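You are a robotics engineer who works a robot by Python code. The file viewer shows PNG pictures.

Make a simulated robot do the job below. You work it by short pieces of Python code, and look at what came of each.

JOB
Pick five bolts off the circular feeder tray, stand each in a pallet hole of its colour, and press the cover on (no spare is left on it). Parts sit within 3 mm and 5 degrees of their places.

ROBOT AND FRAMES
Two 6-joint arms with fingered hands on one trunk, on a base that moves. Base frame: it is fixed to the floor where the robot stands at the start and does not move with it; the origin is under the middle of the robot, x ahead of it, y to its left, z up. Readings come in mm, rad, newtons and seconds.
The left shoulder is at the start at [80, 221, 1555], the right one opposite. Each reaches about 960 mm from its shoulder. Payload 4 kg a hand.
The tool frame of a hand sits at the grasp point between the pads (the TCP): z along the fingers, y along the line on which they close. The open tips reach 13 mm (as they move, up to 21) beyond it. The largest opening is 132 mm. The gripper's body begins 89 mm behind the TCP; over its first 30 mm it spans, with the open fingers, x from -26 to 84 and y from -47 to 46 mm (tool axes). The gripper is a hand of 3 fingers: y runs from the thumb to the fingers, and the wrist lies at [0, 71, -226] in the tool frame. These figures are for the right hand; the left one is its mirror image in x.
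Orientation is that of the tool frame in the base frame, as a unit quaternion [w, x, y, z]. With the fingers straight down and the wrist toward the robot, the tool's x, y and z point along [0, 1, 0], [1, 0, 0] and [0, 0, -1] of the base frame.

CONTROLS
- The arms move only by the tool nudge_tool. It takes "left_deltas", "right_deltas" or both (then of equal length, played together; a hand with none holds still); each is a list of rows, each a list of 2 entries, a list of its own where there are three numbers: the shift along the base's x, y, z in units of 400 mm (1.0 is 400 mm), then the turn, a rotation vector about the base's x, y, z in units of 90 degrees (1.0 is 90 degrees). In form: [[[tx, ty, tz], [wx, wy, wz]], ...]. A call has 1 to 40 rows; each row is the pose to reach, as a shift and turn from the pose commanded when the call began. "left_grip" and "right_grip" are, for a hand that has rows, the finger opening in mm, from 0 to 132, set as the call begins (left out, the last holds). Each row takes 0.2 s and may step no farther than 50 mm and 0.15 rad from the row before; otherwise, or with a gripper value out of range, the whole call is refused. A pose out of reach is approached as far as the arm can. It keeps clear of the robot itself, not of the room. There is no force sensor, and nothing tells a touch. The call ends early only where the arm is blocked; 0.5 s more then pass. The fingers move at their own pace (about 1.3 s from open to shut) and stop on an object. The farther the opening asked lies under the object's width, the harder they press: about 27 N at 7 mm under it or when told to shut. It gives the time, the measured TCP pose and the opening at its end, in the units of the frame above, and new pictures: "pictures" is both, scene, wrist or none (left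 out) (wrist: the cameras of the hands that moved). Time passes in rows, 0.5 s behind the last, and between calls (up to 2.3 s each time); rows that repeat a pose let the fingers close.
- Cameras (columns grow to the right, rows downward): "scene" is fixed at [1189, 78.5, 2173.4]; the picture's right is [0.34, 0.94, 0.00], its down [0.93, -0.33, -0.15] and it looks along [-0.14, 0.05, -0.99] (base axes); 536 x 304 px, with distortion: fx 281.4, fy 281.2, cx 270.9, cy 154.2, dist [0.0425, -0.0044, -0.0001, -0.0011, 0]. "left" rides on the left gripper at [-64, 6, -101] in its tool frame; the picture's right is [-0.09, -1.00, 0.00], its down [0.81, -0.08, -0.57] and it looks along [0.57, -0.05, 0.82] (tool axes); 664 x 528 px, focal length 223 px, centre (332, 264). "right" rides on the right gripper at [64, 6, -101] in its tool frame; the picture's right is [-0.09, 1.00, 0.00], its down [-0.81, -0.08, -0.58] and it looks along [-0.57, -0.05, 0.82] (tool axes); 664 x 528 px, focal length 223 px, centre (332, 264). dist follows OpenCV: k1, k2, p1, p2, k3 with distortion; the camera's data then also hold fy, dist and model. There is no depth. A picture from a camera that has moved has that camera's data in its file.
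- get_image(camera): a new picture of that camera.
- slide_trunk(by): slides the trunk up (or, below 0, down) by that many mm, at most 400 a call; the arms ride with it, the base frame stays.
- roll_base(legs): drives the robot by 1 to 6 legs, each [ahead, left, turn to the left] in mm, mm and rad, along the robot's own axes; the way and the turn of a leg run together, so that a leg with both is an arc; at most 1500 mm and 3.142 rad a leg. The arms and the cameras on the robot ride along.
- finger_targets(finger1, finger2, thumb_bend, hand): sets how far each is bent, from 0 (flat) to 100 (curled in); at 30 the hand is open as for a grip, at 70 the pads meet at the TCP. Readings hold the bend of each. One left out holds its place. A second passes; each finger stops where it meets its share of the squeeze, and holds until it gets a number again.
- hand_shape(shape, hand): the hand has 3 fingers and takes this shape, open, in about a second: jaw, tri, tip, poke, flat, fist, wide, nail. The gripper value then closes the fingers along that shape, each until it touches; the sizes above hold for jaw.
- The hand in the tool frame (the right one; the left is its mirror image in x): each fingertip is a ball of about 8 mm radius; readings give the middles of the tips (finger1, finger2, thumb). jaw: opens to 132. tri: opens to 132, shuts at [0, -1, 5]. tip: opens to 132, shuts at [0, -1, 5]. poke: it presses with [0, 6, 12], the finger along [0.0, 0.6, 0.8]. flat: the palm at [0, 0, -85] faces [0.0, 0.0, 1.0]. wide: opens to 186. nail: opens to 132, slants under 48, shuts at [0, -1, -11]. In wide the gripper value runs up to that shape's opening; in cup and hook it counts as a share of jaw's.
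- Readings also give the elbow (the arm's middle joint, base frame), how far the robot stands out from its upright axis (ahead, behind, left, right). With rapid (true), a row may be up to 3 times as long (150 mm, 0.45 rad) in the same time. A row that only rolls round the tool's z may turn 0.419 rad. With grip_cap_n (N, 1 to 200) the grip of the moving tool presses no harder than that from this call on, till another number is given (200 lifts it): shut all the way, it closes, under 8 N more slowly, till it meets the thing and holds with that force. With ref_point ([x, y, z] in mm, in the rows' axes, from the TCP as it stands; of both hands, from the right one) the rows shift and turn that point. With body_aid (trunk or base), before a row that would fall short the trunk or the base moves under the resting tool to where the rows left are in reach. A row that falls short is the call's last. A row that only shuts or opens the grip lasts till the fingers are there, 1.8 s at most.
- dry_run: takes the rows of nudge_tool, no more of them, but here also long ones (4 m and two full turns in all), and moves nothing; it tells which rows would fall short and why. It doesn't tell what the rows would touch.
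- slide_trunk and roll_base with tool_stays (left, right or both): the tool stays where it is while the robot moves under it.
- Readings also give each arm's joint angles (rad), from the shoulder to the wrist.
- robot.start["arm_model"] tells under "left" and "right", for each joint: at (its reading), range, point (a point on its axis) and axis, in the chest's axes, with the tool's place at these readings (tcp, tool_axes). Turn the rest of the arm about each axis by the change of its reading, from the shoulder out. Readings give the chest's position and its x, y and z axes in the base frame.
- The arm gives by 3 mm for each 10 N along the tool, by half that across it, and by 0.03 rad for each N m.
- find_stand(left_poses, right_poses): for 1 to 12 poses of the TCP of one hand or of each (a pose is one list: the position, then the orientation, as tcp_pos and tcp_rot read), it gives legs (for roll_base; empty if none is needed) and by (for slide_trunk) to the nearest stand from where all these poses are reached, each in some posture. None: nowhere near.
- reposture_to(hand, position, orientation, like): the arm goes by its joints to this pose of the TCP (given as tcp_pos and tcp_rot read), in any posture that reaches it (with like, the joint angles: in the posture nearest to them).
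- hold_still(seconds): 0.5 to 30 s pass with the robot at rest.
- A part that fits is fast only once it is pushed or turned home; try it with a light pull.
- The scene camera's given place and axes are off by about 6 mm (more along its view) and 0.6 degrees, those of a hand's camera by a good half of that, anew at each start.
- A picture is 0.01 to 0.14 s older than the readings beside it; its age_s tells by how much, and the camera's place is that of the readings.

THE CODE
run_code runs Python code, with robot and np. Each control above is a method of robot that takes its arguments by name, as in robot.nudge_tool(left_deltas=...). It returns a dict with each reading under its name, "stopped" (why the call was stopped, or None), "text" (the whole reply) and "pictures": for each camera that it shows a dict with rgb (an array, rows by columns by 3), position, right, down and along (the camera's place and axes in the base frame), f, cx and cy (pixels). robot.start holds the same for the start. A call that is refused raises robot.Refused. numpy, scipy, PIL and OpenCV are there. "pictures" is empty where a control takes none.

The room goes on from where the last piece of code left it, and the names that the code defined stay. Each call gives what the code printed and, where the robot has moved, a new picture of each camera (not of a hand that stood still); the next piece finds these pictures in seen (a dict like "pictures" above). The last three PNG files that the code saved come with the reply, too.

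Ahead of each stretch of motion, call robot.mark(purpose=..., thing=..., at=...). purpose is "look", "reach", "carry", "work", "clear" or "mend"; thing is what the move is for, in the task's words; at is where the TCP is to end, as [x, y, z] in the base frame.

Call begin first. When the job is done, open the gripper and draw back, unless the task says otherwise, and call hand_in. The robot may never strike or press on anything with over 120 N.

Request:
begin()

```text
The code runs in /workdir/runs/start0.
time_s: 0.0
left_tcp_pos: [529.4, 684.7, 1136.5]
left_tcp_rot: [0.0, 0.707, 0.707, -0.002]
left_grip_width: 131.6
left_shape: jaw
left_bend: [30.0, 30.0, 30.0]
left_fingertips: [[-12.5, 73.2, 5.2], [11.9, 74.2, 5.0], [-0.5, -74.2, 3.5]]
left_joint angles: [0.73, 1.112, 0.0, 0.403, -0.494, -2.021, -0.831]
left_elbow: [344.3, 455.7, 1422.0]
right_tcp_pos: [683.0, -41.8, 1137.3]
right_tcp_rot: [-0.001, 0.707, 0.707, -0.002]
right_grip_width: 131.9
right_shape: jaw
right_bend: [30.0, 30.0, 30.0]
right_fingertips: [[11.8, 74.0, 4.8], [-11.4, 73.6, 5.0], [0.3, -75.5, 3.5]]
right_joint angles: [-0.258, 1.3, 0.0, 0.01, 0.18, -1.986, 0.272]
right_elbow: [440.6, -124.5, 1491.5]
trunk travel left (down, up): [-808.0, 32.0]
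robot x, y, heading: [-0.3, 2.3, -0.004]
stands out: [816.0, 290.0, 741.0, 305.0]
chest position: [5.9, 3.0, 1555.5]
chest axes: [[1.0, 0.0, -0.0039], [0.0, 1.0, -0.0019], [0.0039, 0.0019, 1.0]]
at 0 s; pictures: scene, right, left
```

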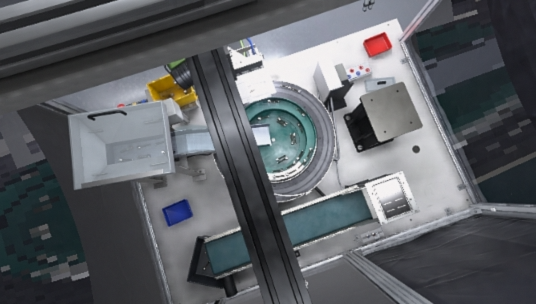

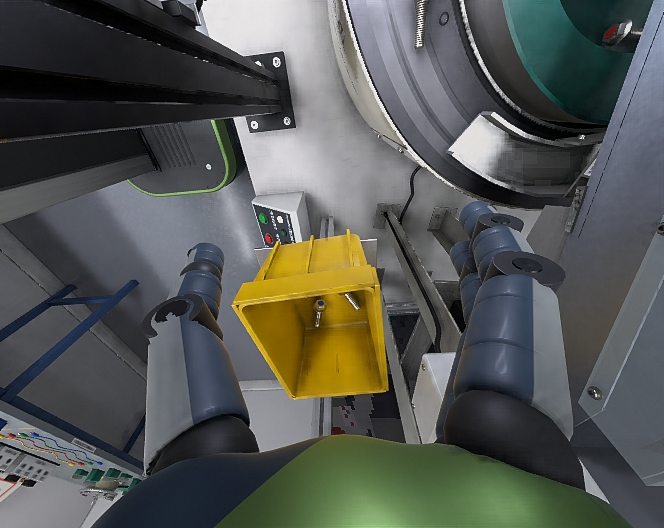

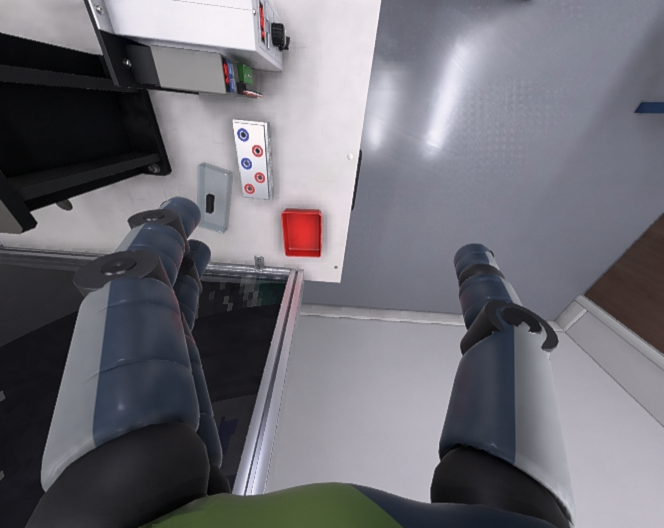

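```python
import os, json
from PIL import Image
import cv2
print(robot.start.keys())
print(robot.start['text'])
print(robot.start['arm_model'])
P=robot.start['pictures']
for k,v in P.items():
    print(k,{a:b for a,b in v.items() if a!='rgb'})
def save(im,name,box=None,s=2):
    if box: im=im[box[1]:box[3],box[0]:box[2]]
    im=cv2.resize(im,None,fx=s,fy=s,interpolation=cv2.INTER_CUBIC)
    Image.fromarray(im).save(name)
save(P['scene']['rgb'],'s.png',s=3)
save(P['scene']['rgb'],'s2.png',(220,20,440,220),s=6)
save(P['left']['rgb'],'l.png',(150,50,380,300),s=5)
print(os.getcwd(),os.listdir('.'))
```

```text
dict_keys(['stopped', 'text', 'time_s', 'left_tcp_pos', 'left_tcp_rot', 'left_grip_width', 'left_shape', 'left_bend', 'left_fingertips', 'left_joint angles', 'left_elbow', 'right_tcp_pos', 'right_tcp_rot', 'right_grip_width', 'right_shape', 'right_bend', 'right_fingertips', 'right_joint angles', 'right_elbow', 'trunk travel left (down, up)', 'robot x, y, heading', 'stands out', 'chest position', 'chest axes', 'pictures', 'arm_model'])
time_s: 0.0
left_tcp_pos: [529.4, 684.7, 1136.5]
left_tcp_rot: [0.0, 0.707, 0.707, -0.002]
left_grip_width: 131.6
left_shape: jaw
left_bend: [30.0, 30.0, 30.0]
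left_fingertips: [[-12.5, 73.2, 5.2], [11.9, 74.2, 5.0], [-0.5, -74.2, 3.5]]
left_joint angles: [0.73, 1.112, 0.0, 0.403, -0.494, -2.021, -0.831]
left_elbow: [344.3, 455.7, 1422.0]
right_tcp_pos: [683.0, -41.8, 1137.3]
right_tcp_rot: [-0.001, 0.707, 0.707, -0.002]
right_grip_width: 131.9
right_shape: jaw
right_bend: [30.0, 30.0, 30.0]
right_fingertips: [[11.8, 74.0, 4.8], [-11.4, 73.6, 5.0], [0.3, -75.5, 3.5]]
right_joint angles: [-0.258, 1.3, 0.0, 0.01, 0.18, -1.986, 0.272]
right_elbow: [440.6, -124.5, 1491.5]
trunk travel left (down, up): [-808.0, 32.0]
robot x, y, heading: [-0.3, 2.3, -0.004]
stands out: [816.0, 290.0, 741.0, 305.0]
chest position: [5.9, 3.0, 1555.5]
chest axes: [[1.0, 0.0, -0.0039], [0.0, 1.0, -0.0019], [0.0039, 0.0019, 1.0]]
{'left': {'at': [0.7292, 1.11177, 0.0, 0.40352, -0.49393, -2.02161, -0.83078], 'range': [[-1.8675, 1.8675], [-1.15192, 2.16421], [0.0, 0.0], [0.03491, 2.56563], [-2.86234, 2.86234], [-2.00713, 2.00713], [-3.00197, 3.00197]], 'point': [[73.6, 217.7, 104.5], [74.0, 217.9, 0.8], [149.4, 285.2, -48.6], [337.7, 453.3, -129.8], [417.8, 524.8, -173.4], [591.0, 679.5, -185.3], [546.3, 679.5, -239.2]], 'axis': [[-0.0039, -0.0019, 1.0], [0.6662, -0.7457, 0.0012], [0.0, 0.0, 0.0], [0.6662, -0.7457, 0.0012], [-0.7448, -0.6653, 0.0514], [0.5688, -0.6733, -0.4724], [0.6386, -0.0005, 0.7696]], 'slides': [False, False, False, False, False, False, False], 'tcp': [521.6, 679.7, -411.3], 'tool_axes': [[-0.0007, 1.0, 0.0013], [1.0, 0.0007, 0.0055], [0.0055, 0.0013, -1.0]]}, 'right': {'at': [-0.25761, 1.29975, 0.0, 0.01012, 0.17977, -1.98688, 0.27192], 'range': [[-1.8675, 1.8675], [-1.15192, 2.16421], [0.0, 0.0], [0.03491, 2.56563], [-2.86234, 2.86234], [-2.00713, 2.00713], [-3.00197, 3.00197]], 'point': [[73.6, -224.0, 103.6], [74.0, -223.8, 0.0],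 [178.9, -196.1, -29.7], [433.4, -129.0, -62.3], [526.5, -104.5, -126.8], [744.0, -47.1, -185.8], [699.1, -47.0, -239.6]], 'axis': [[0.0039, 0.0019, -1.0], [0.2548, -0.967, -0.0009], [0.0, 0.0, 0.0], [0.2548, -0.967, -0.0009], [0.9353, 0.2466, -0.2539], [0.2067, -0.9628, -0.1739], [-0.6409, 0.001, -0.7676]], 'slides': [False, False, False, False, False, False, False], 'tcp': [673.8, -46.8, -411.6], 'tool_axes': [[-0.0005, 1.0, 0.0017], [1.0, 0.0005, 0.0024], [0.0024, 0.0017, -1.0]]}}
scene {'position': array([1189. ,   78.5, 2173.4]), 'right': array([0.3352, 0.9422, 0.    ]), 'down': array([ 0.9315, -0.3314, -0.1501]), 'along': array([-0.1414,  0.0503, -0.9887]), 'f': 281.4, 'cx': 270.9, 'cy': 154.2, 'fy': 281.2, 'dist': array([ 0.0425, -0.0044, -0.0001, -0.0011,  0.    ]), 'model': 'radial', 'age_s': 0.101}
right {'position': array([ 689.7,   22.4, 1237.5]), 'right': array([ 0.9956, -0.0934, -0.0053]), 'down': array([-0.0732, -0.8132,  0.5774]), 'along': array([-0.0583, -0.5745, -0.8165]), 'f': 223.1, 'cx': 332.0, 'cy': 264.0, 'age_s': 0.086}
left {'position': array([ 537.7,  617.9, 1239.5]), 'right': array([-0.9957, -0.0928,  0.0022]), 'down': array([-0.0749,  0.8164,  0.5726]), 'along': array([-0.055 ,  0.57  , -0.8198]), 'f': 223.1, 'cx': 332.0, 'cy': 264.0, 'age_s': 0.083}
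/workdir/runs/start0 ['now.json', '.link', '.new', '.mark', 's.png', '.shown', 's2.png', 'l.png', 'printed.txt', 'pics']
at 0 s; pictures: s.png, s2.png, l.png
```

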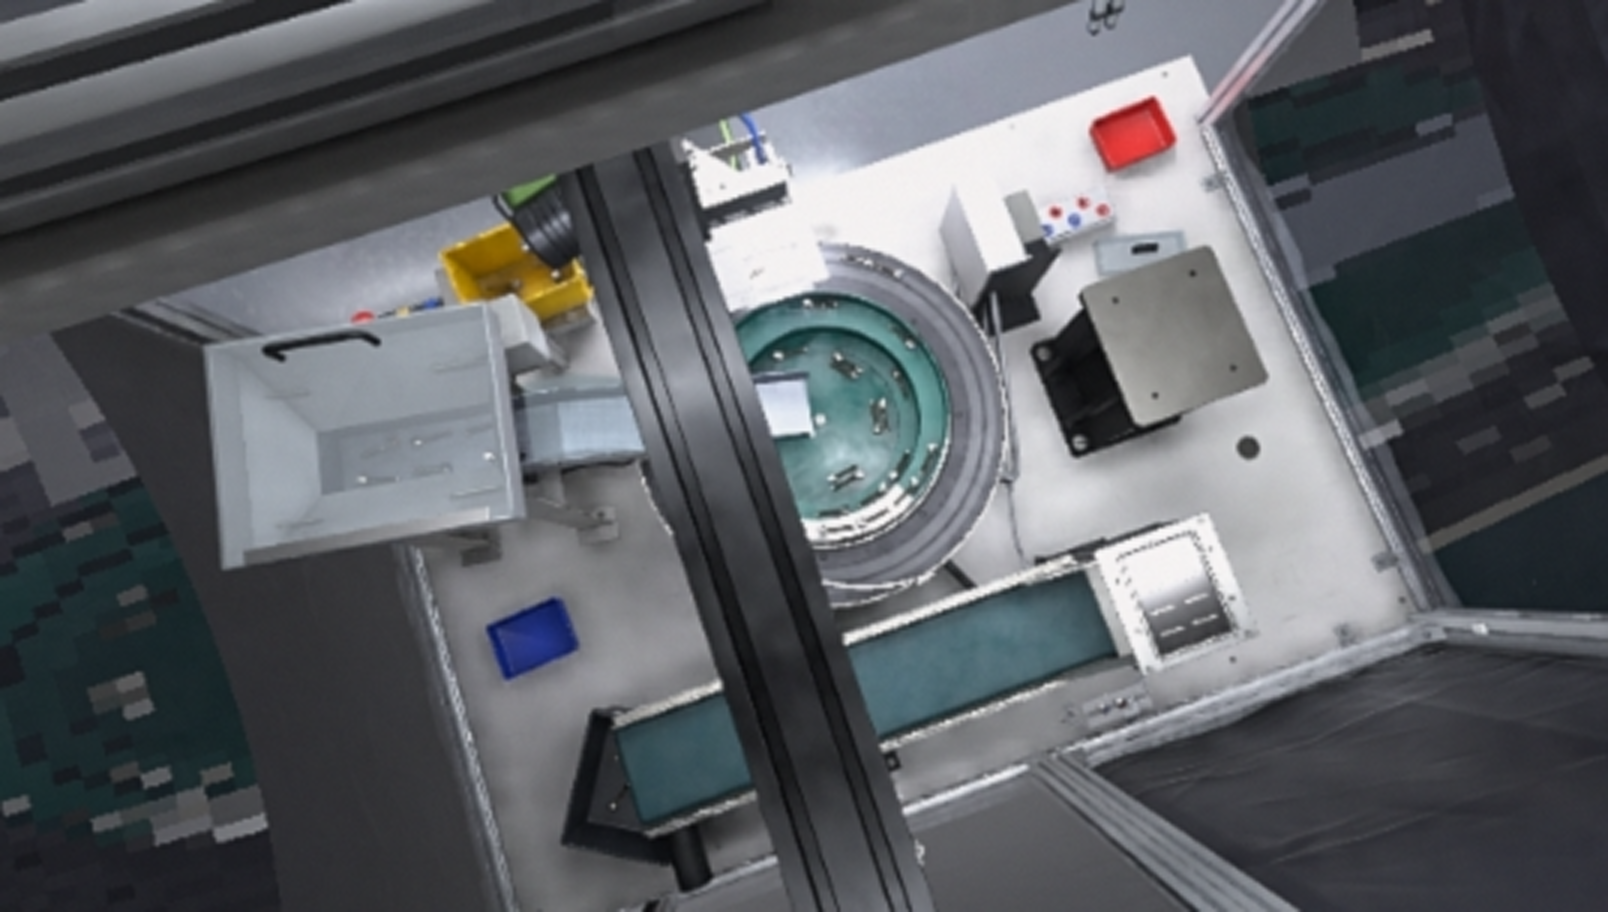

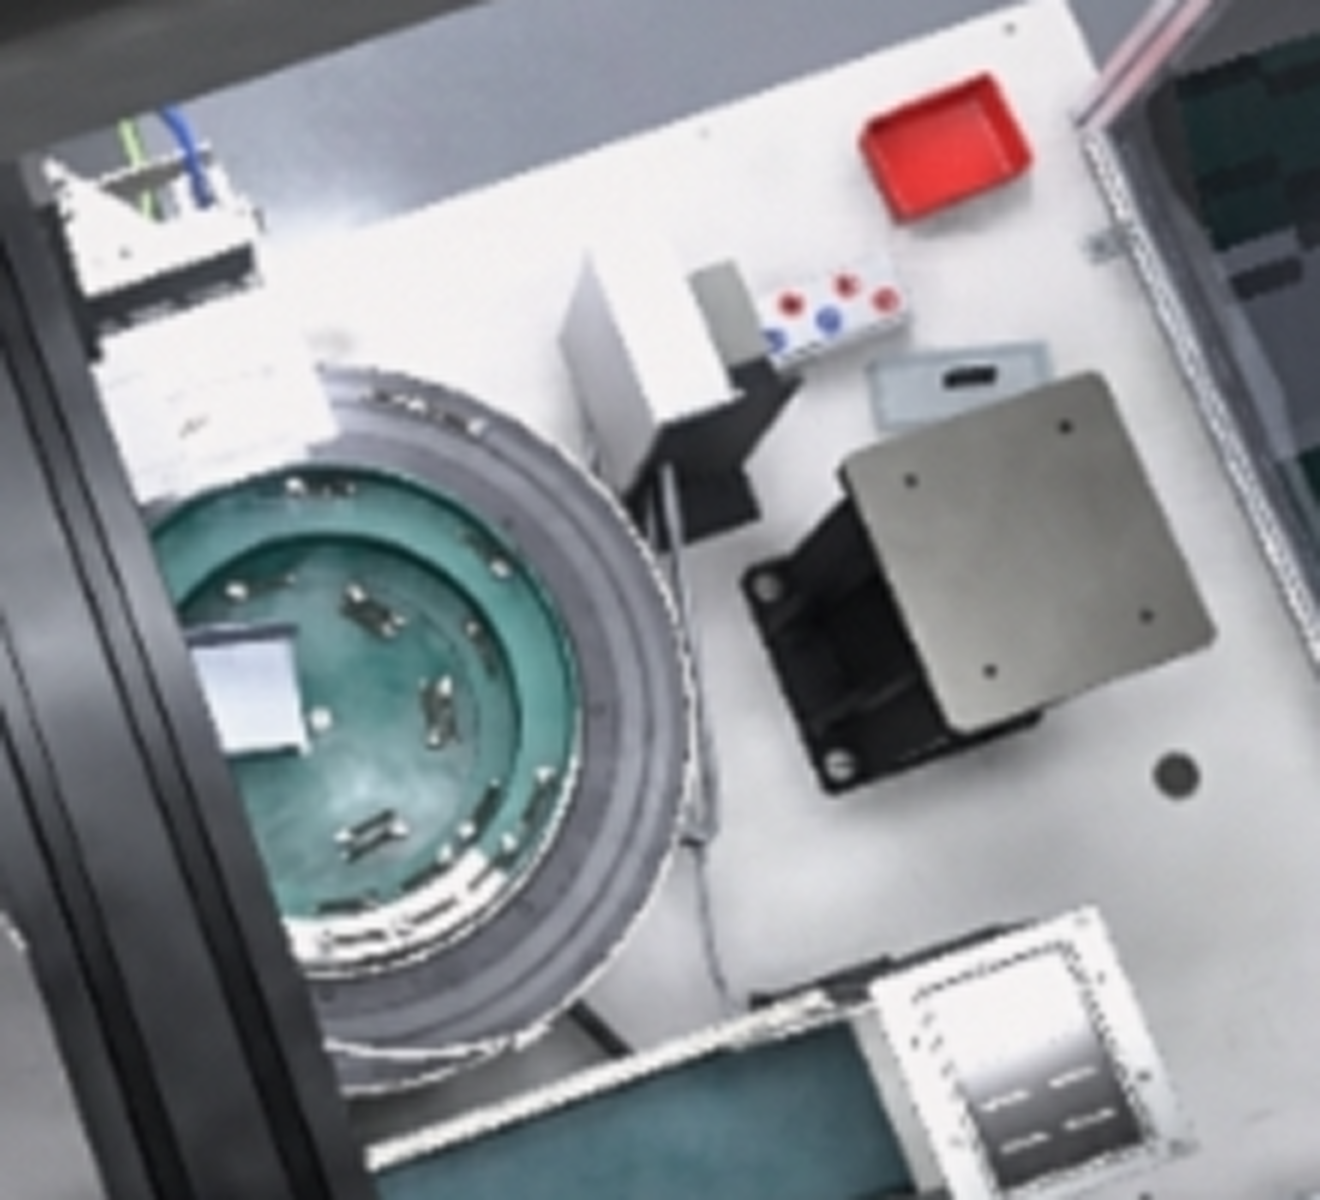

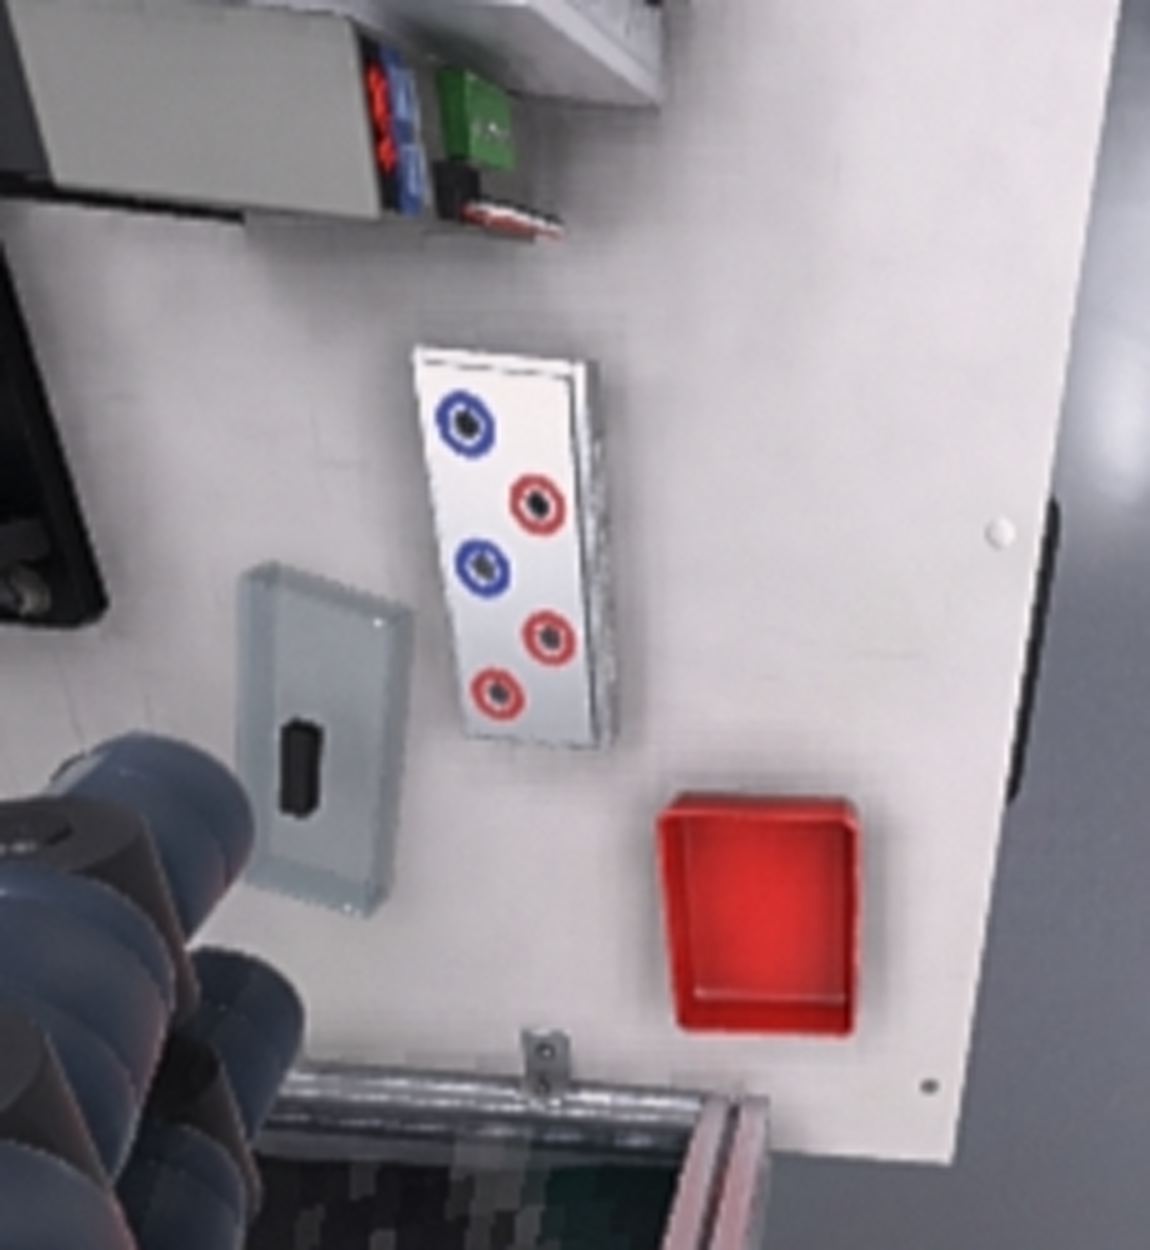

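```python
save(P['right']['rgb'],'r.png',s=2)
save(P['right']['rgb'],'r2.png',(320,0,664,240),s=4)
save(P['left']['rgb'],'l.png',s=2)
```

```text
at 0 s; pictures: r.png, r2.png, l.png
```

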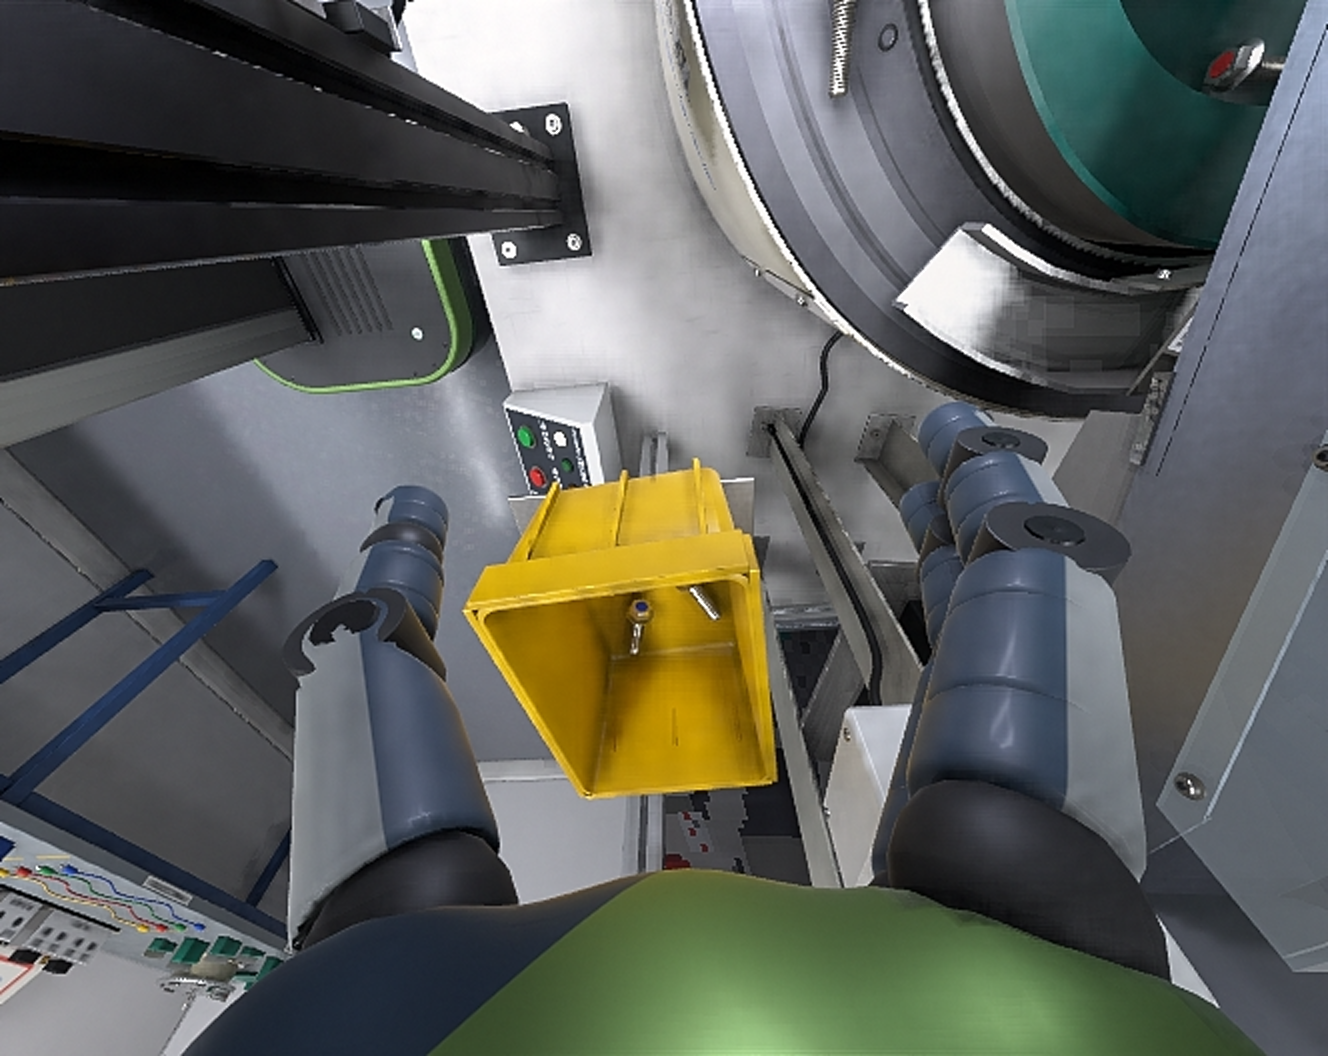

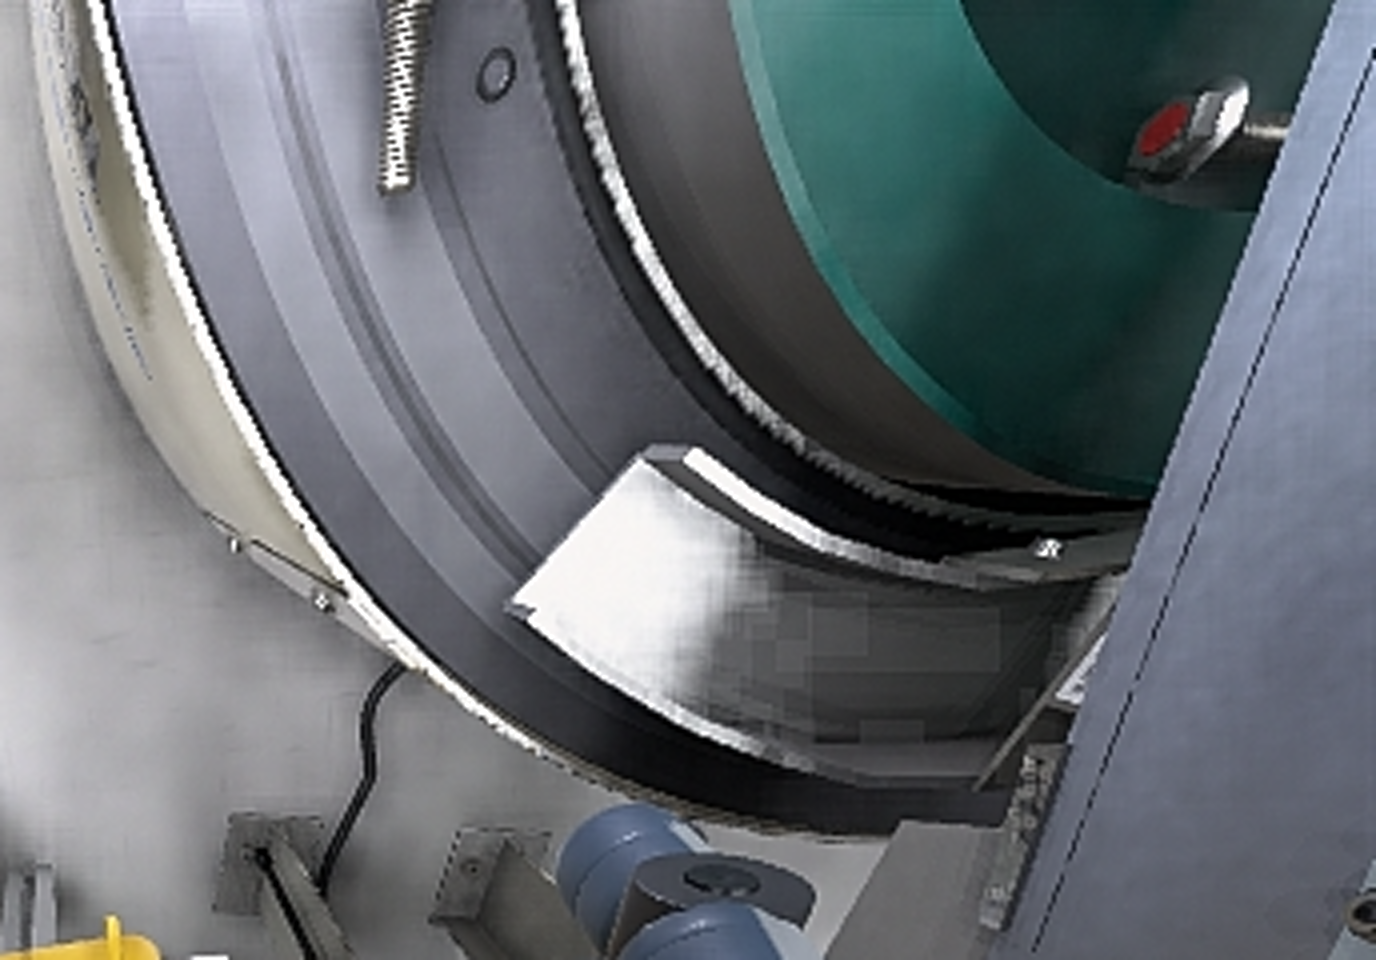

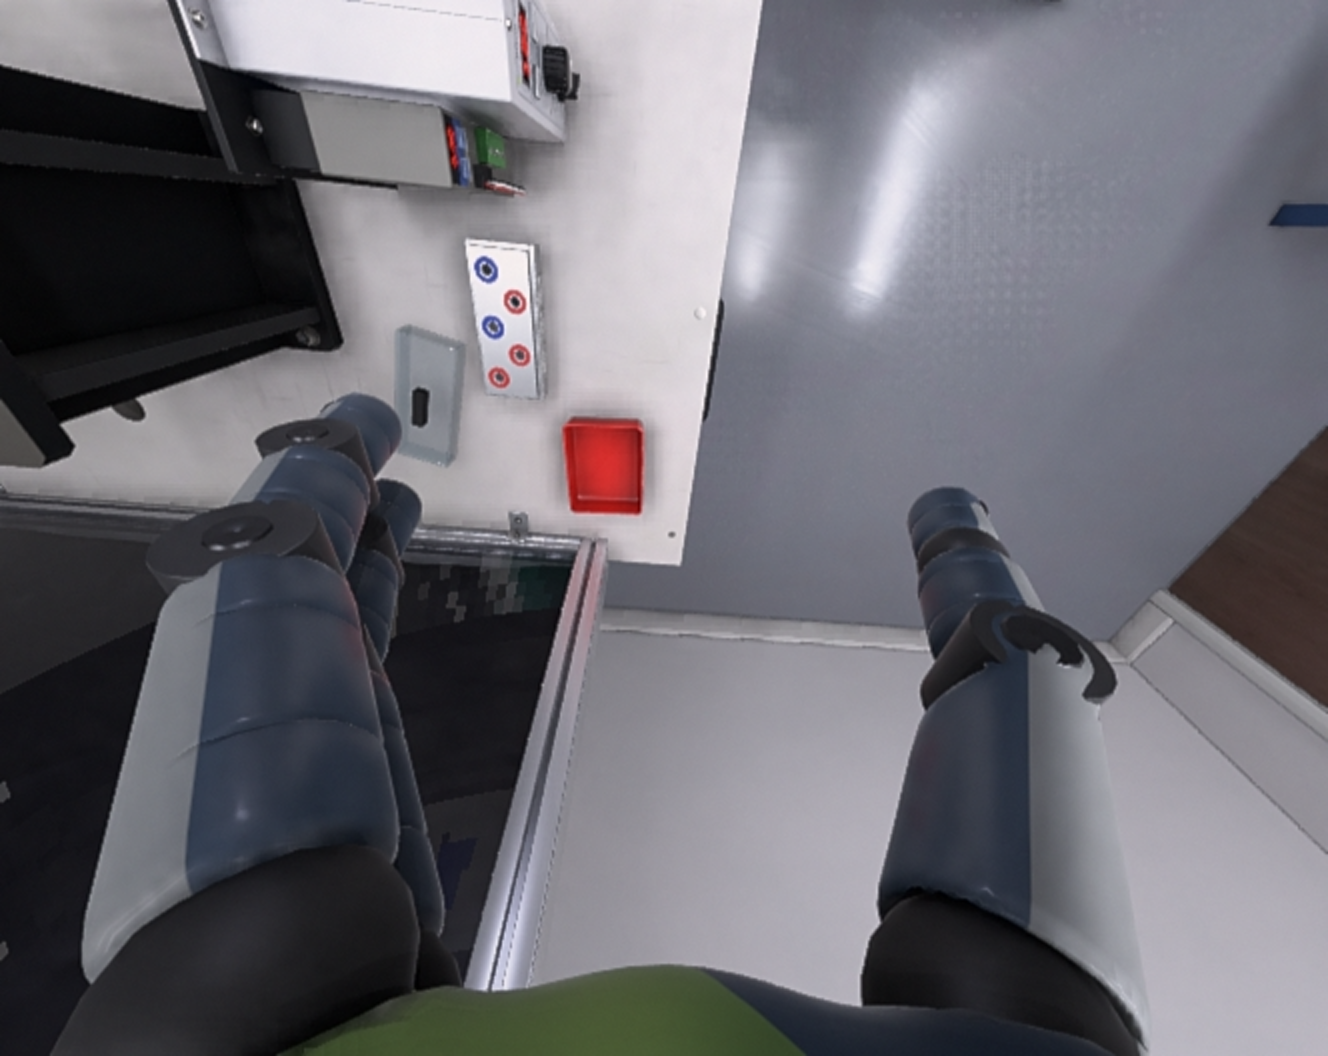

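```python
from scipy.spatial.transform import Rotation as Rot
def ray(c,u,v):
    fx=c['f']; fy=c.get('fy',fx)
    if 'dist' in c and c['dist'] is not None:
        K=np.array([[fx,0,c['cx']],[0,fy,c['cy']],[0,0,1.]])
        x,y=cv2.undistortPoints(np.array([[[u,v]]],float),K,np.array(c['dist'],float))[0,0]
    else: x=(u-c['cx'])/fx; y=(v-c['cy'])/fy
    d=x*np.array(c['right'])+y*np.array(c['down'])+np.array(c['along'])
    return np.array(c['position'],float),d/np.linalg.norm(d)
def atz(c,u,v,z):
    o,d=ray(c,u,v); return o+d*(z-o[2])/d[2]
def proj(c,p):
    p=np.atleast_2d(np.array(p,float))-c['position']
    q=np.stack([p@c['right'],p@c['down'],p@c['along']],1)
    x=q[:,0]/q[:,2]; y=q[:,1]/q[:,2]
    if 'dist' in c and c['dist'] is not None:
        k1,k2,p1,p2,k3=c['dist']; r2=x*x+y*y; k=1+k1*r2+k2*r2*r2
        x,y=x*k+2*p1*x*y+p2*(r2+2*x*x), y*k+p1*(r2+2*y*y)+2*p2*x*y
    return np.stack([c['cx']+c['f']*x,c['cy']+c.get('fy',c['f'])*y],1)
def tri(*obs):
    A=np.zeros((3,3));b=np.zeros(3);R=[]
    for c,u,v in obs:
        o,d=ray(c,u,v);M=np.eye(3)-np.outer(d,d);A+=M;b+=M@o;R.append((o,M))
    p=np.linalg.solve(A,b)
    return p.round(1),[round(float(np.linalg.norm(M@(p-o))),1) for o,M in R]
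S=P['scene'];L=P['left'];Rr=P['right']
def f5(u,v): return (150+(u+.5)/5-.5,50+(v+.5)/5-.5)
def f6(u,v): return (220+(u+.5)/6-.5,20+(v+.5)/6-.5)
for n,a,b in [('b1',(465,424),(773,340)),('r1',(537,504),(791,303)),('b2',(483,567),(829,320)),('r2',(549,638),(847,286)),('r3',(497,693),(886,299)),('tablehole',(929,1086),(1010,28)),('th2',(1000,533),(704,132)),('knob',(301,768),(969,377)),('corner',(953,1163),(1062,-2))]:
    print(n,tri((L,*f5(*a)),(S,*f6(*b))))
imgs=[]
for i in range(6):
    r=robot.get_image(camera='scene'); imgs.append(r['pictures']['scene']['rgb'])
print(r['text'])
m=np.mean(imgs,0).astype(np.uint8)
save(m,'s2.png',(230,60,350,210),s=9)
r=robot.get_image(camera='right'); save(r['pictures']['right']['rgb'],'r.png',s=1)
```

```text
b1 (array([716.3, 684.8, 719.1]), [7.6, 7.6])
r1 (array([689.7, 711.9, 720.5]), [8.0, 8.0])
b2 (array([716. , 739.5, 717.3]), [7.7, 7.7])
r2 (array([690.8, 767.9, 714.6]), [7.9, 7.9])
r3 (array([715.9, 794.3, 717.6]), [8.1, 8.1])
tablehole (array([ 485.4, 1041.1,  655.5]), [5.9, 5.9])
th2 (array([494.9, 708.8, 696.2]), [9.3, 9.3])
knob (array([811.4, 836.3, 720.4]), [6.3, 6.3])
corner (array([ 459.3, 1122.9,  626.6]), [2.4, 2.4])
taken
at 0 s; pictures: s2.png, r.png
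```

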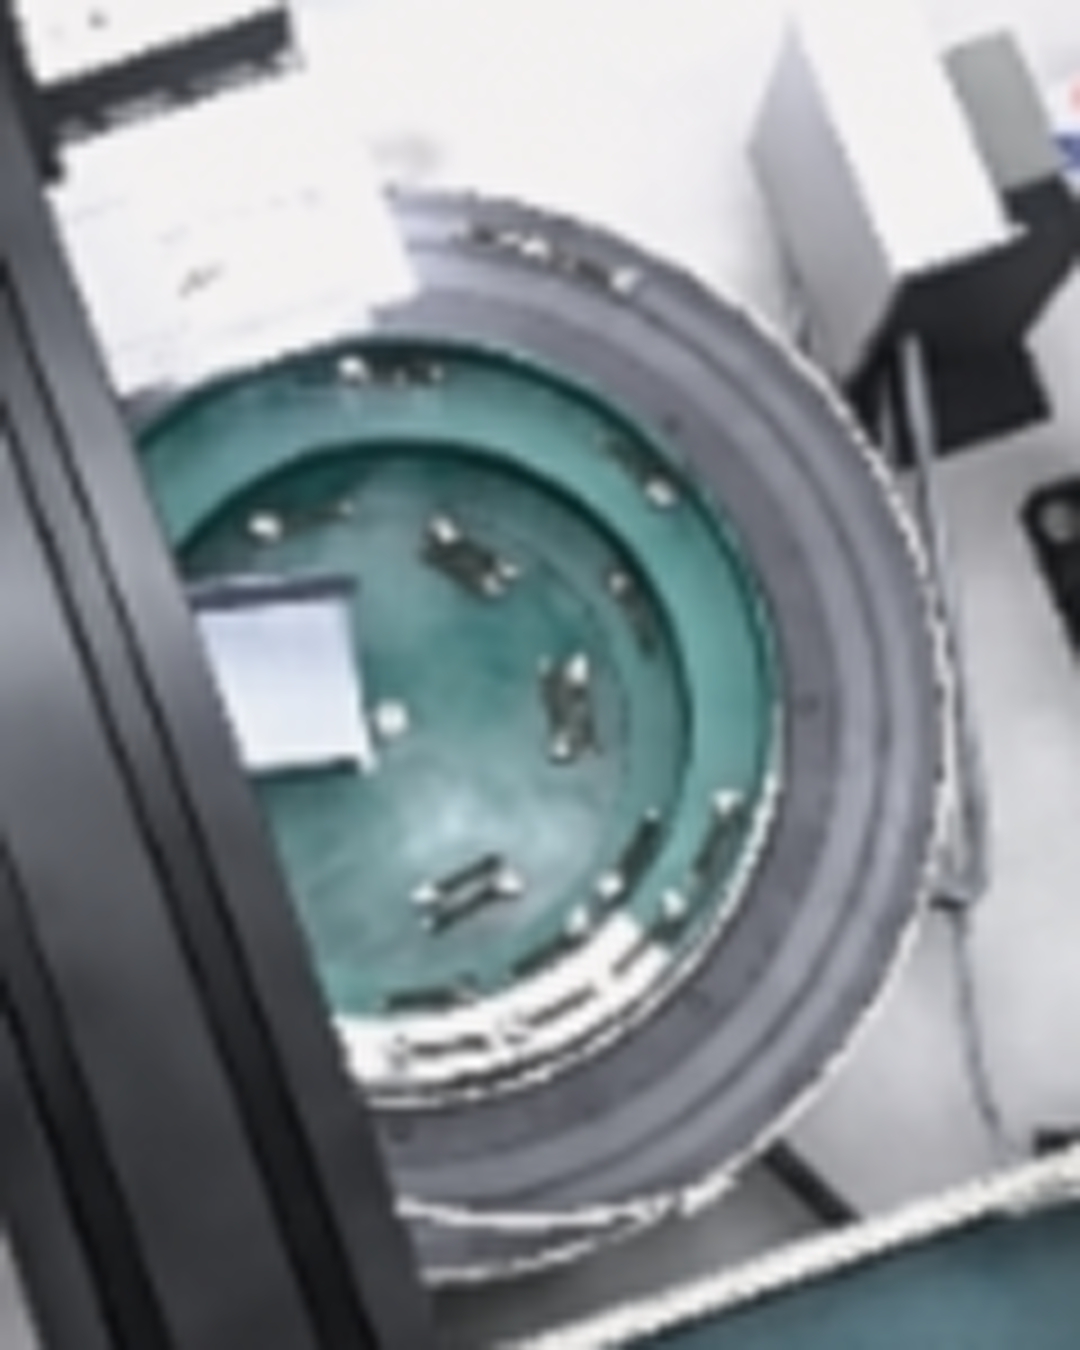

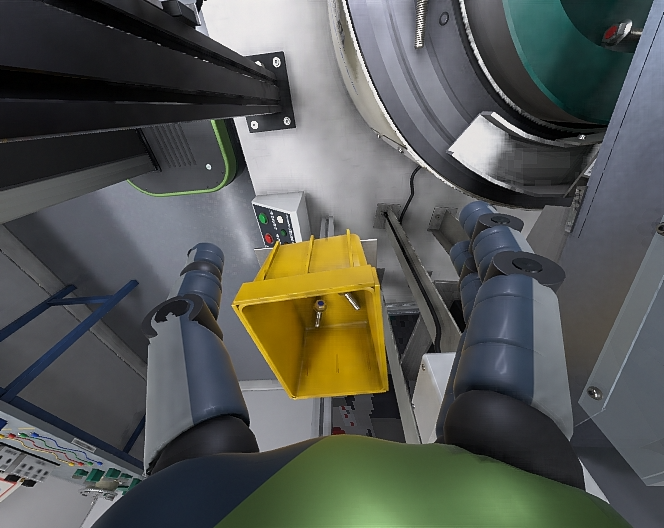

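```python
def f2(u,v): return ((u+.5)/2-.5,(v+.5)/2-.5)
def f3(u,v): return ((u+.5)/3-.5,(v+.5)/3-.5)
def f9(u,v): return (230+(u+.5)/9-.5,60+(v+.5)/9-.5)
print('post base',[atz(Rr,*f2(*p),700).round() for p in [(567,103),(591,254),(499,264),(552,150),(558,225)]])
print('table edge L',[atz(L,*f2(*p),700).round() for p in [(762,0),(682,564),(608,560)]])
print('table edge R',[atz(Rr,*f2(*p),700).round() for p in [(411,30),(505,390)]])
print('ctrl top corner',tri((L,*f2(510,95)),(S,*f6(668,235))))
print('small ctrl',tri((L,*f2(451,186)),(S,*f6(735,260))),tri((L,*f2(320,174)),(S,*f6(767,355))))
print('ped',tri((L,*f2(47,465)),(S,*f6(1100,370))))
for z in (800,850,900):
    print(z,'bolts',[atz(S,*f9(*p),z).round() for p in [(470,235),(537,245),(625,280),(390,720),(945,720),(780,720)]],atz(Rr,*f2(838,95),z).round(),atz(Rr,*f2(1225,65),z).round())
for z in (1100,1200,1300,1400,1500):
    print(z,'box',[atz(S,*f9(*p),z).round() for p in [(55,175),(415,290),(125,395),(340,70)]],[atz(S,*f3(*p),z).round() for p in [(685,142),(790,175),(703,210)]])
# top-down rectified view
def ortho(c,z,x0,x1,y0,y1,s,img=None):
    xs=np.arange(x1,x0,-1/s);ys=np.arange(y1,y0,-1/s)
    X,Y=np.meshgrid(xs,ys,indexing='ij')
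    uv=proj(c,np.stack([X.ravel(),Y.ravel(),np.full(X.size,z)],1)).astype(np.float32)
    im=cv2.remap(c['rgb'] if img is None else img,uv[:,0].reshape(X.shape),uv[:,1].reshape(X.shape),cv2.INTER_CUBIC)
    return im
def grid(im,x0,x1,y0,y1,s,st):
    im=im.copy()
    for x in np.arange(np.ceil(x0/st)*st,x1,st):
        v=int(round((x1-x)*s)); cv2.line(im,(0,v),(12,v),(255,255,0),1); cv2.putText(im,str(int(x)),(14,v+4),0,.4,(255,128,0),1)
        for y in np.arange(np.ceil(y0/st)*st,y1,st):
            cv2.circle(im,(int(round((y1-y)*s)),v),1,(255,0,255),-1)
    for y in np.arange(np.ceil(y0/st)*st,y1,st):
        u=int(round((y1-y)*s)); cv2.putText(im,str(int(y)),(u-12,12),0,.4,(255,128,0),1)
    return im
Image.fromarray(grid(ortho(S,850,400,1400,-400,1100,.9,m),400,1400,-400,1100,.9,100)).save('o.png')
Image.fromarray(grid(ortho(L,720,450,950,450,1000,2.2),450,950,450,1000,2.2,50)).save('o2.png')
```

```text
post base [array([609., 110., 700.]), array([608.,  -5., 700.]), array([511.,  -4., 700.]), array([588.,  80., 700.]), array([580.,  23., 700.])]
table edge L [array([471., 468., 700.]), array([ 468., 1058.,  700.]), array([ 583., 1060.,  700.])]
table edge R [array([490., 165., 700.]), array([ 478., -134.,  700.])]
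ctrl top corner (array([644.5, 574.8, 862.2]), [11.9, 11.9])
small ctrl (array([686.3, 621.3, 860.3]), [8.2, 8.2]) (array([772.1, 620.1, 856.9]), [4.8, 4.8])
ped (array([909.9, 785.4, 990. ]), [5.8, 5.8])
800 bolts [array([677., 320., 800.]), array([695., 354., 800.]), array([732., 393., 800.]), array([926., 182., 800.]), array([1029.,  471.,  800.]), array([999., 385., 800.])] [817.  79. 800.] [1080.   69.  800.]
850 bolts [array([696., 311., 850.]), array([713., 344., 850.]), array([748., 382., 850.]), array([936., 179., 850.]), array([1035.,  457.,  850.]), array([1006.,  374.,  850.])] [802.  73. 850.] [1035.   64.  850.]
900 bolts [array([714., 302., 900.]), array([731., 334., 900.]), array([765., 370., 900.]), array([946., 175., 900.]), array([1041.,  442.,  900.]), array([1013.,  363.,  900.])] [788.  66. 900.] [991.  59. 900.]
1100 box [array([ 701.,  102., 1100.]), array([ 805.,  235., 1100.]), array([ 807.,   99., 1100.]), array([ 697.,  238., 1100.])] [array([ 562.,  117., 1100.]), array([ 653.,  235., 1100.]), array([ 662.,  109., 1100.])]
1200 box [array([ 746.,  100., 1200.]), array([ 841.,  221., 1200.]), array([ 843.,   97., 1200.]), array([ 743.,  224., 1200.])] [array([ 620.,  113., 1200.]), array([ 703.,  221., 1200.]), array([ 711.,  106., 1200.])]
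1300 box [array([ 792.,   98., 1300.]), array([ 876.,  206., 1300.]), array([ 879.,   95., 1300.]), array([ 789.,  209., 1300.])] [array([ 679.,  110., 1300.]), array([ 753.,  206., 1300.]), array([ 760.,  103., 1300.])]
1400 box [array([ 837.,   96., 1400.]), array([ 912.,  192., 1400.]), array([ 914.,   93., 1400.]), array([ 834.,  194., 1400.])] [array([ 737.,  106., 1400.]), array([ 803.,  191., 1400.]), array([ 809.,  100., 1400.])]
1500 box [array([ 883.,   94., 1500.]), array([ 948.,  177., 1500.]), array([ 950.,   91., 1500.]), array([ 880.,  179., 1500.])] [array([ 795.,  103., 1500.]), array([ 853.,  177., 1500.]), array([ 858.,   97., 1500.])]
at 0 s; pictures: o.png, o2.png
```

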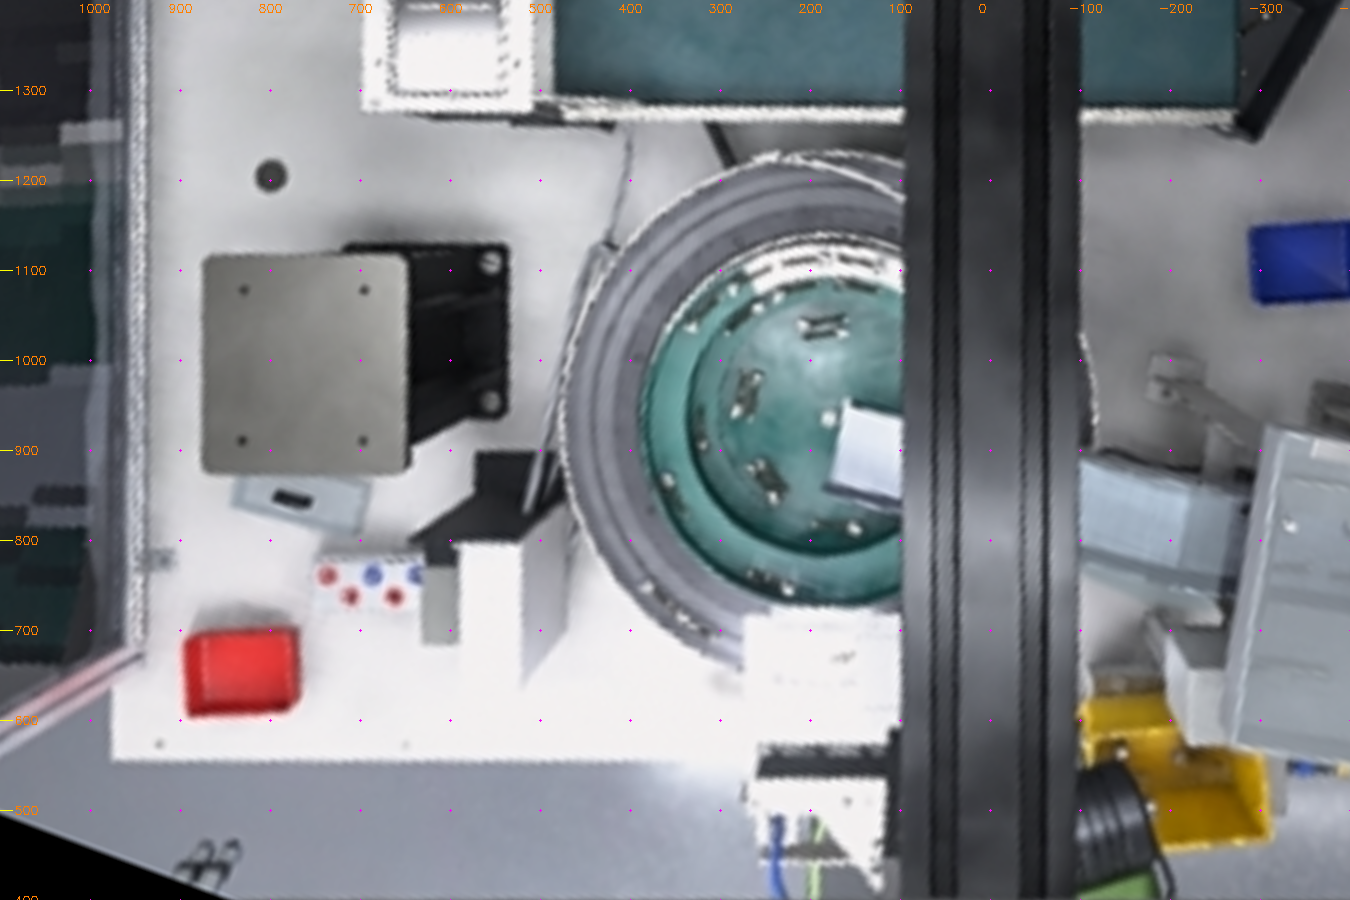

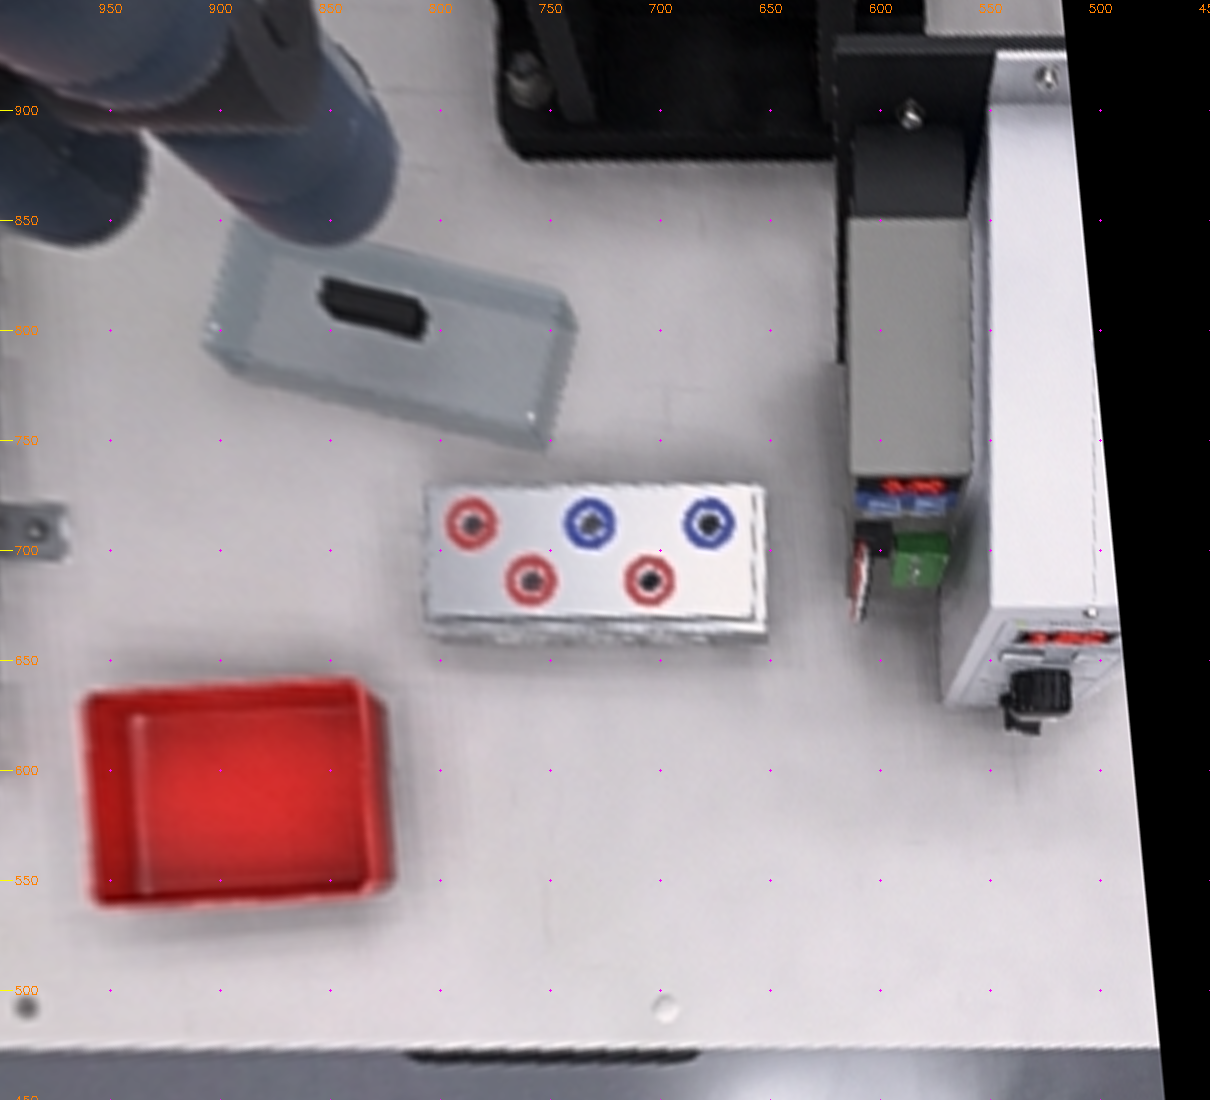

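```python
from scipy.optimize import least_squares
rimS=[f9(*p) for p in [(470,195),(640,262),(790,365),(900,520),(945,700),(920,900),(800,1110),(700,1195)]]
rimR=[(320+(u+.5)/4-.5,(v+.5)/4-.5) for u,v in [(97,0),(150,190),(240,410),(345,585),(450,695),(540,750)]]
def res(q):
    return [np.linalg.norm(atz(c,*p,q[2])[:2]-q[:2])-q[3] for c,ps in((S,rimS),(Rr,rimR)) for p in ps]
o=least_squares(res,[950,170,980,270]);print(o.x,np.round(o.fun,1))
zr=o.x[2]
print([atz(S,*f9(*p),zr).round() for p in [(470,235),(537,245),(625,280)]],atz(Rr,*f2(838,95),zr).round())
AM=robot.start['arm_model']
def q2R(q): return Rot.from_quat([q[1],q[2],q[3],q[0]]).as_matrix()
def R2q(R):
    x,y,z,w=Rot.from_matrix(R).as_quat(); return [float(w),float(x),float(y),float(z)]
st=dict(robot.start)
def fk(q,hand='left',chest=None):
    M=AM[hand];R=np.eye(3);t=np.zeros(3);pts=[]
    for i in range(7):
        p=np.array(M['point'][i]);a=np.array(M['axis'][i]);pts.append(R@p+t)
        if np.linalg.norm(a)<.5: continue
        Ri=Rot.from_rotvec(a/np.linalg.norm(a)*(q[i]-M['at'][i])).as_matrix()
        t=t+R@(p-Ri@p);R=R@Ri
    C=np.array(st['chest axes']).T;c=np.array(st['chest position']) if chest is None else np.array(chest)
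    return c+C@(R@np.array(M['tcp'])+t),C@R@np.array(M['tool_axes']).T,[c+C@p for p in pts]
IDX=[0,1,3,4,5,6]
def ik(p,R,q0,hand='left',chest=None):
    rg=np.array(AM[hand]['range'])[IDX]
    def f(x):
        q=np.zeros(7);q[IDX]=x;a,B,_=fk(q,hand,chest)
        return np.r_[a-p,200*Rot.from_matrix(B@R.T).as_rotvec()]
    x0=np.clip(np.array(q0)[IDX],rg[:,0]+1e-3,rg[:,1]-1e-3)
    o=least_squares(f,x0,bounds=(rg[:,0],rg[:,1]));q=np.zeros(7);q[IDX]=o.x
    return q,np.linalg.norm(o.fun)
R0=np.array([[0,1,0],[1,0,0],[0,0,-1.]]).T
def Rz(d): return Rot.from_euler('z',d,degrees=True).as_matrix()
def Rx(d): return Rot.from_euler('x',d,degrees=True).as_matrix()
def Ry(d): return Rot.from_euler('y',d,degrees=True).as_matrix()
np.set_printoptions(suppress=True,precision=2,linewidth=160)
q=np.array(st['left_joint angles'])
for s in np.linspace(0,1,11):
    p=np.array([529.4,684.7,1136.5])*(1-s)+s*np.array([680,470,1170])
    q,e=ik(p,Rz(170*s)@R0,q);print(round(s,1),q,round(e,1),fk(q)[2][3].round(),fk(q)[2][5].round())
```

```text
[961.86279165 163.6656758  979.73362121 269.70506629] [ 1.5 -3.9 -0.1  2.2  1.7 -0.1 -0.5 -1.2 -0.8 -0.5 -0.2  1.1  1.4 -0.5]
[array([744., 288., 980.]), array([760., 318., 980.]), array([792., 352., 980.])] [764.  56. 980.]
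0.0 [ 0.73  1.2   0.    0.21 -0.47 -1.92 -0.78] 1.5 [ 351.  463. 1455.] [ 598.  683. 1363.]
0.1 [ 0.72  1.23  0.    0.17 -0.29 -2.01 -0.46] 6.3 [ 356.  461. 1465.] [ 605.  678. 1368.]
0.2 [ 0.71  1.28  0.    0.07 -0.08 -2.01 -0.12] 8.7 [ 361.  461. 1484.] [ 608.  673. 1372.]
0.3 [ 0.7   1.29  0.    0.06  0.14 -2.01  0.21] 6.3 [ 363.  460. 1487.] [ 612.  669. 1375.]
0.4 [ 0.69  1.29  0.    0.05  0.34 -1.96  0.53] 0.0 [ 366.  457. 1489.] [ 616.  664. 1375.]
0.5 [ 0.68  1.3   0.    0.03  0.5  -1.86  0.82] 9.3 [ 369.  454. 1492.] [ 622.  657. 1375.]
0.6 [ 0.66  1.3   0.    0.03  0.63 -1.74  1.11] 21.5 [ 374.  448. 1492.] [ 631.  645. 1375.]
0.7 [ 0.63  1.3   0.    0.03  0.7  -1.59  1.38] 35.2 [ 381.  439. 1492.] [ 643.  629. 1376.]
0.8 [ 0.59  1.31  0.    0.03  0.7  -1.43  1.66] 49.1 [ 390.  426. 1494.] [ 660.  606. 1379.]
0.9 [ 0.53  1.31  0.    0.03  0.64 -1.26  1.97] 61.6 [ 401.  410. 1497.] [ 681.  575. 1384.]
1.0 [ 0.46  1.32  0.    0.03  0.48 -1.1   2.34] 70.7 [ 413.  388. 1501.] [ 705.  534. 1391.]
at 0 s; pictures: none, as the robot has not moved
```

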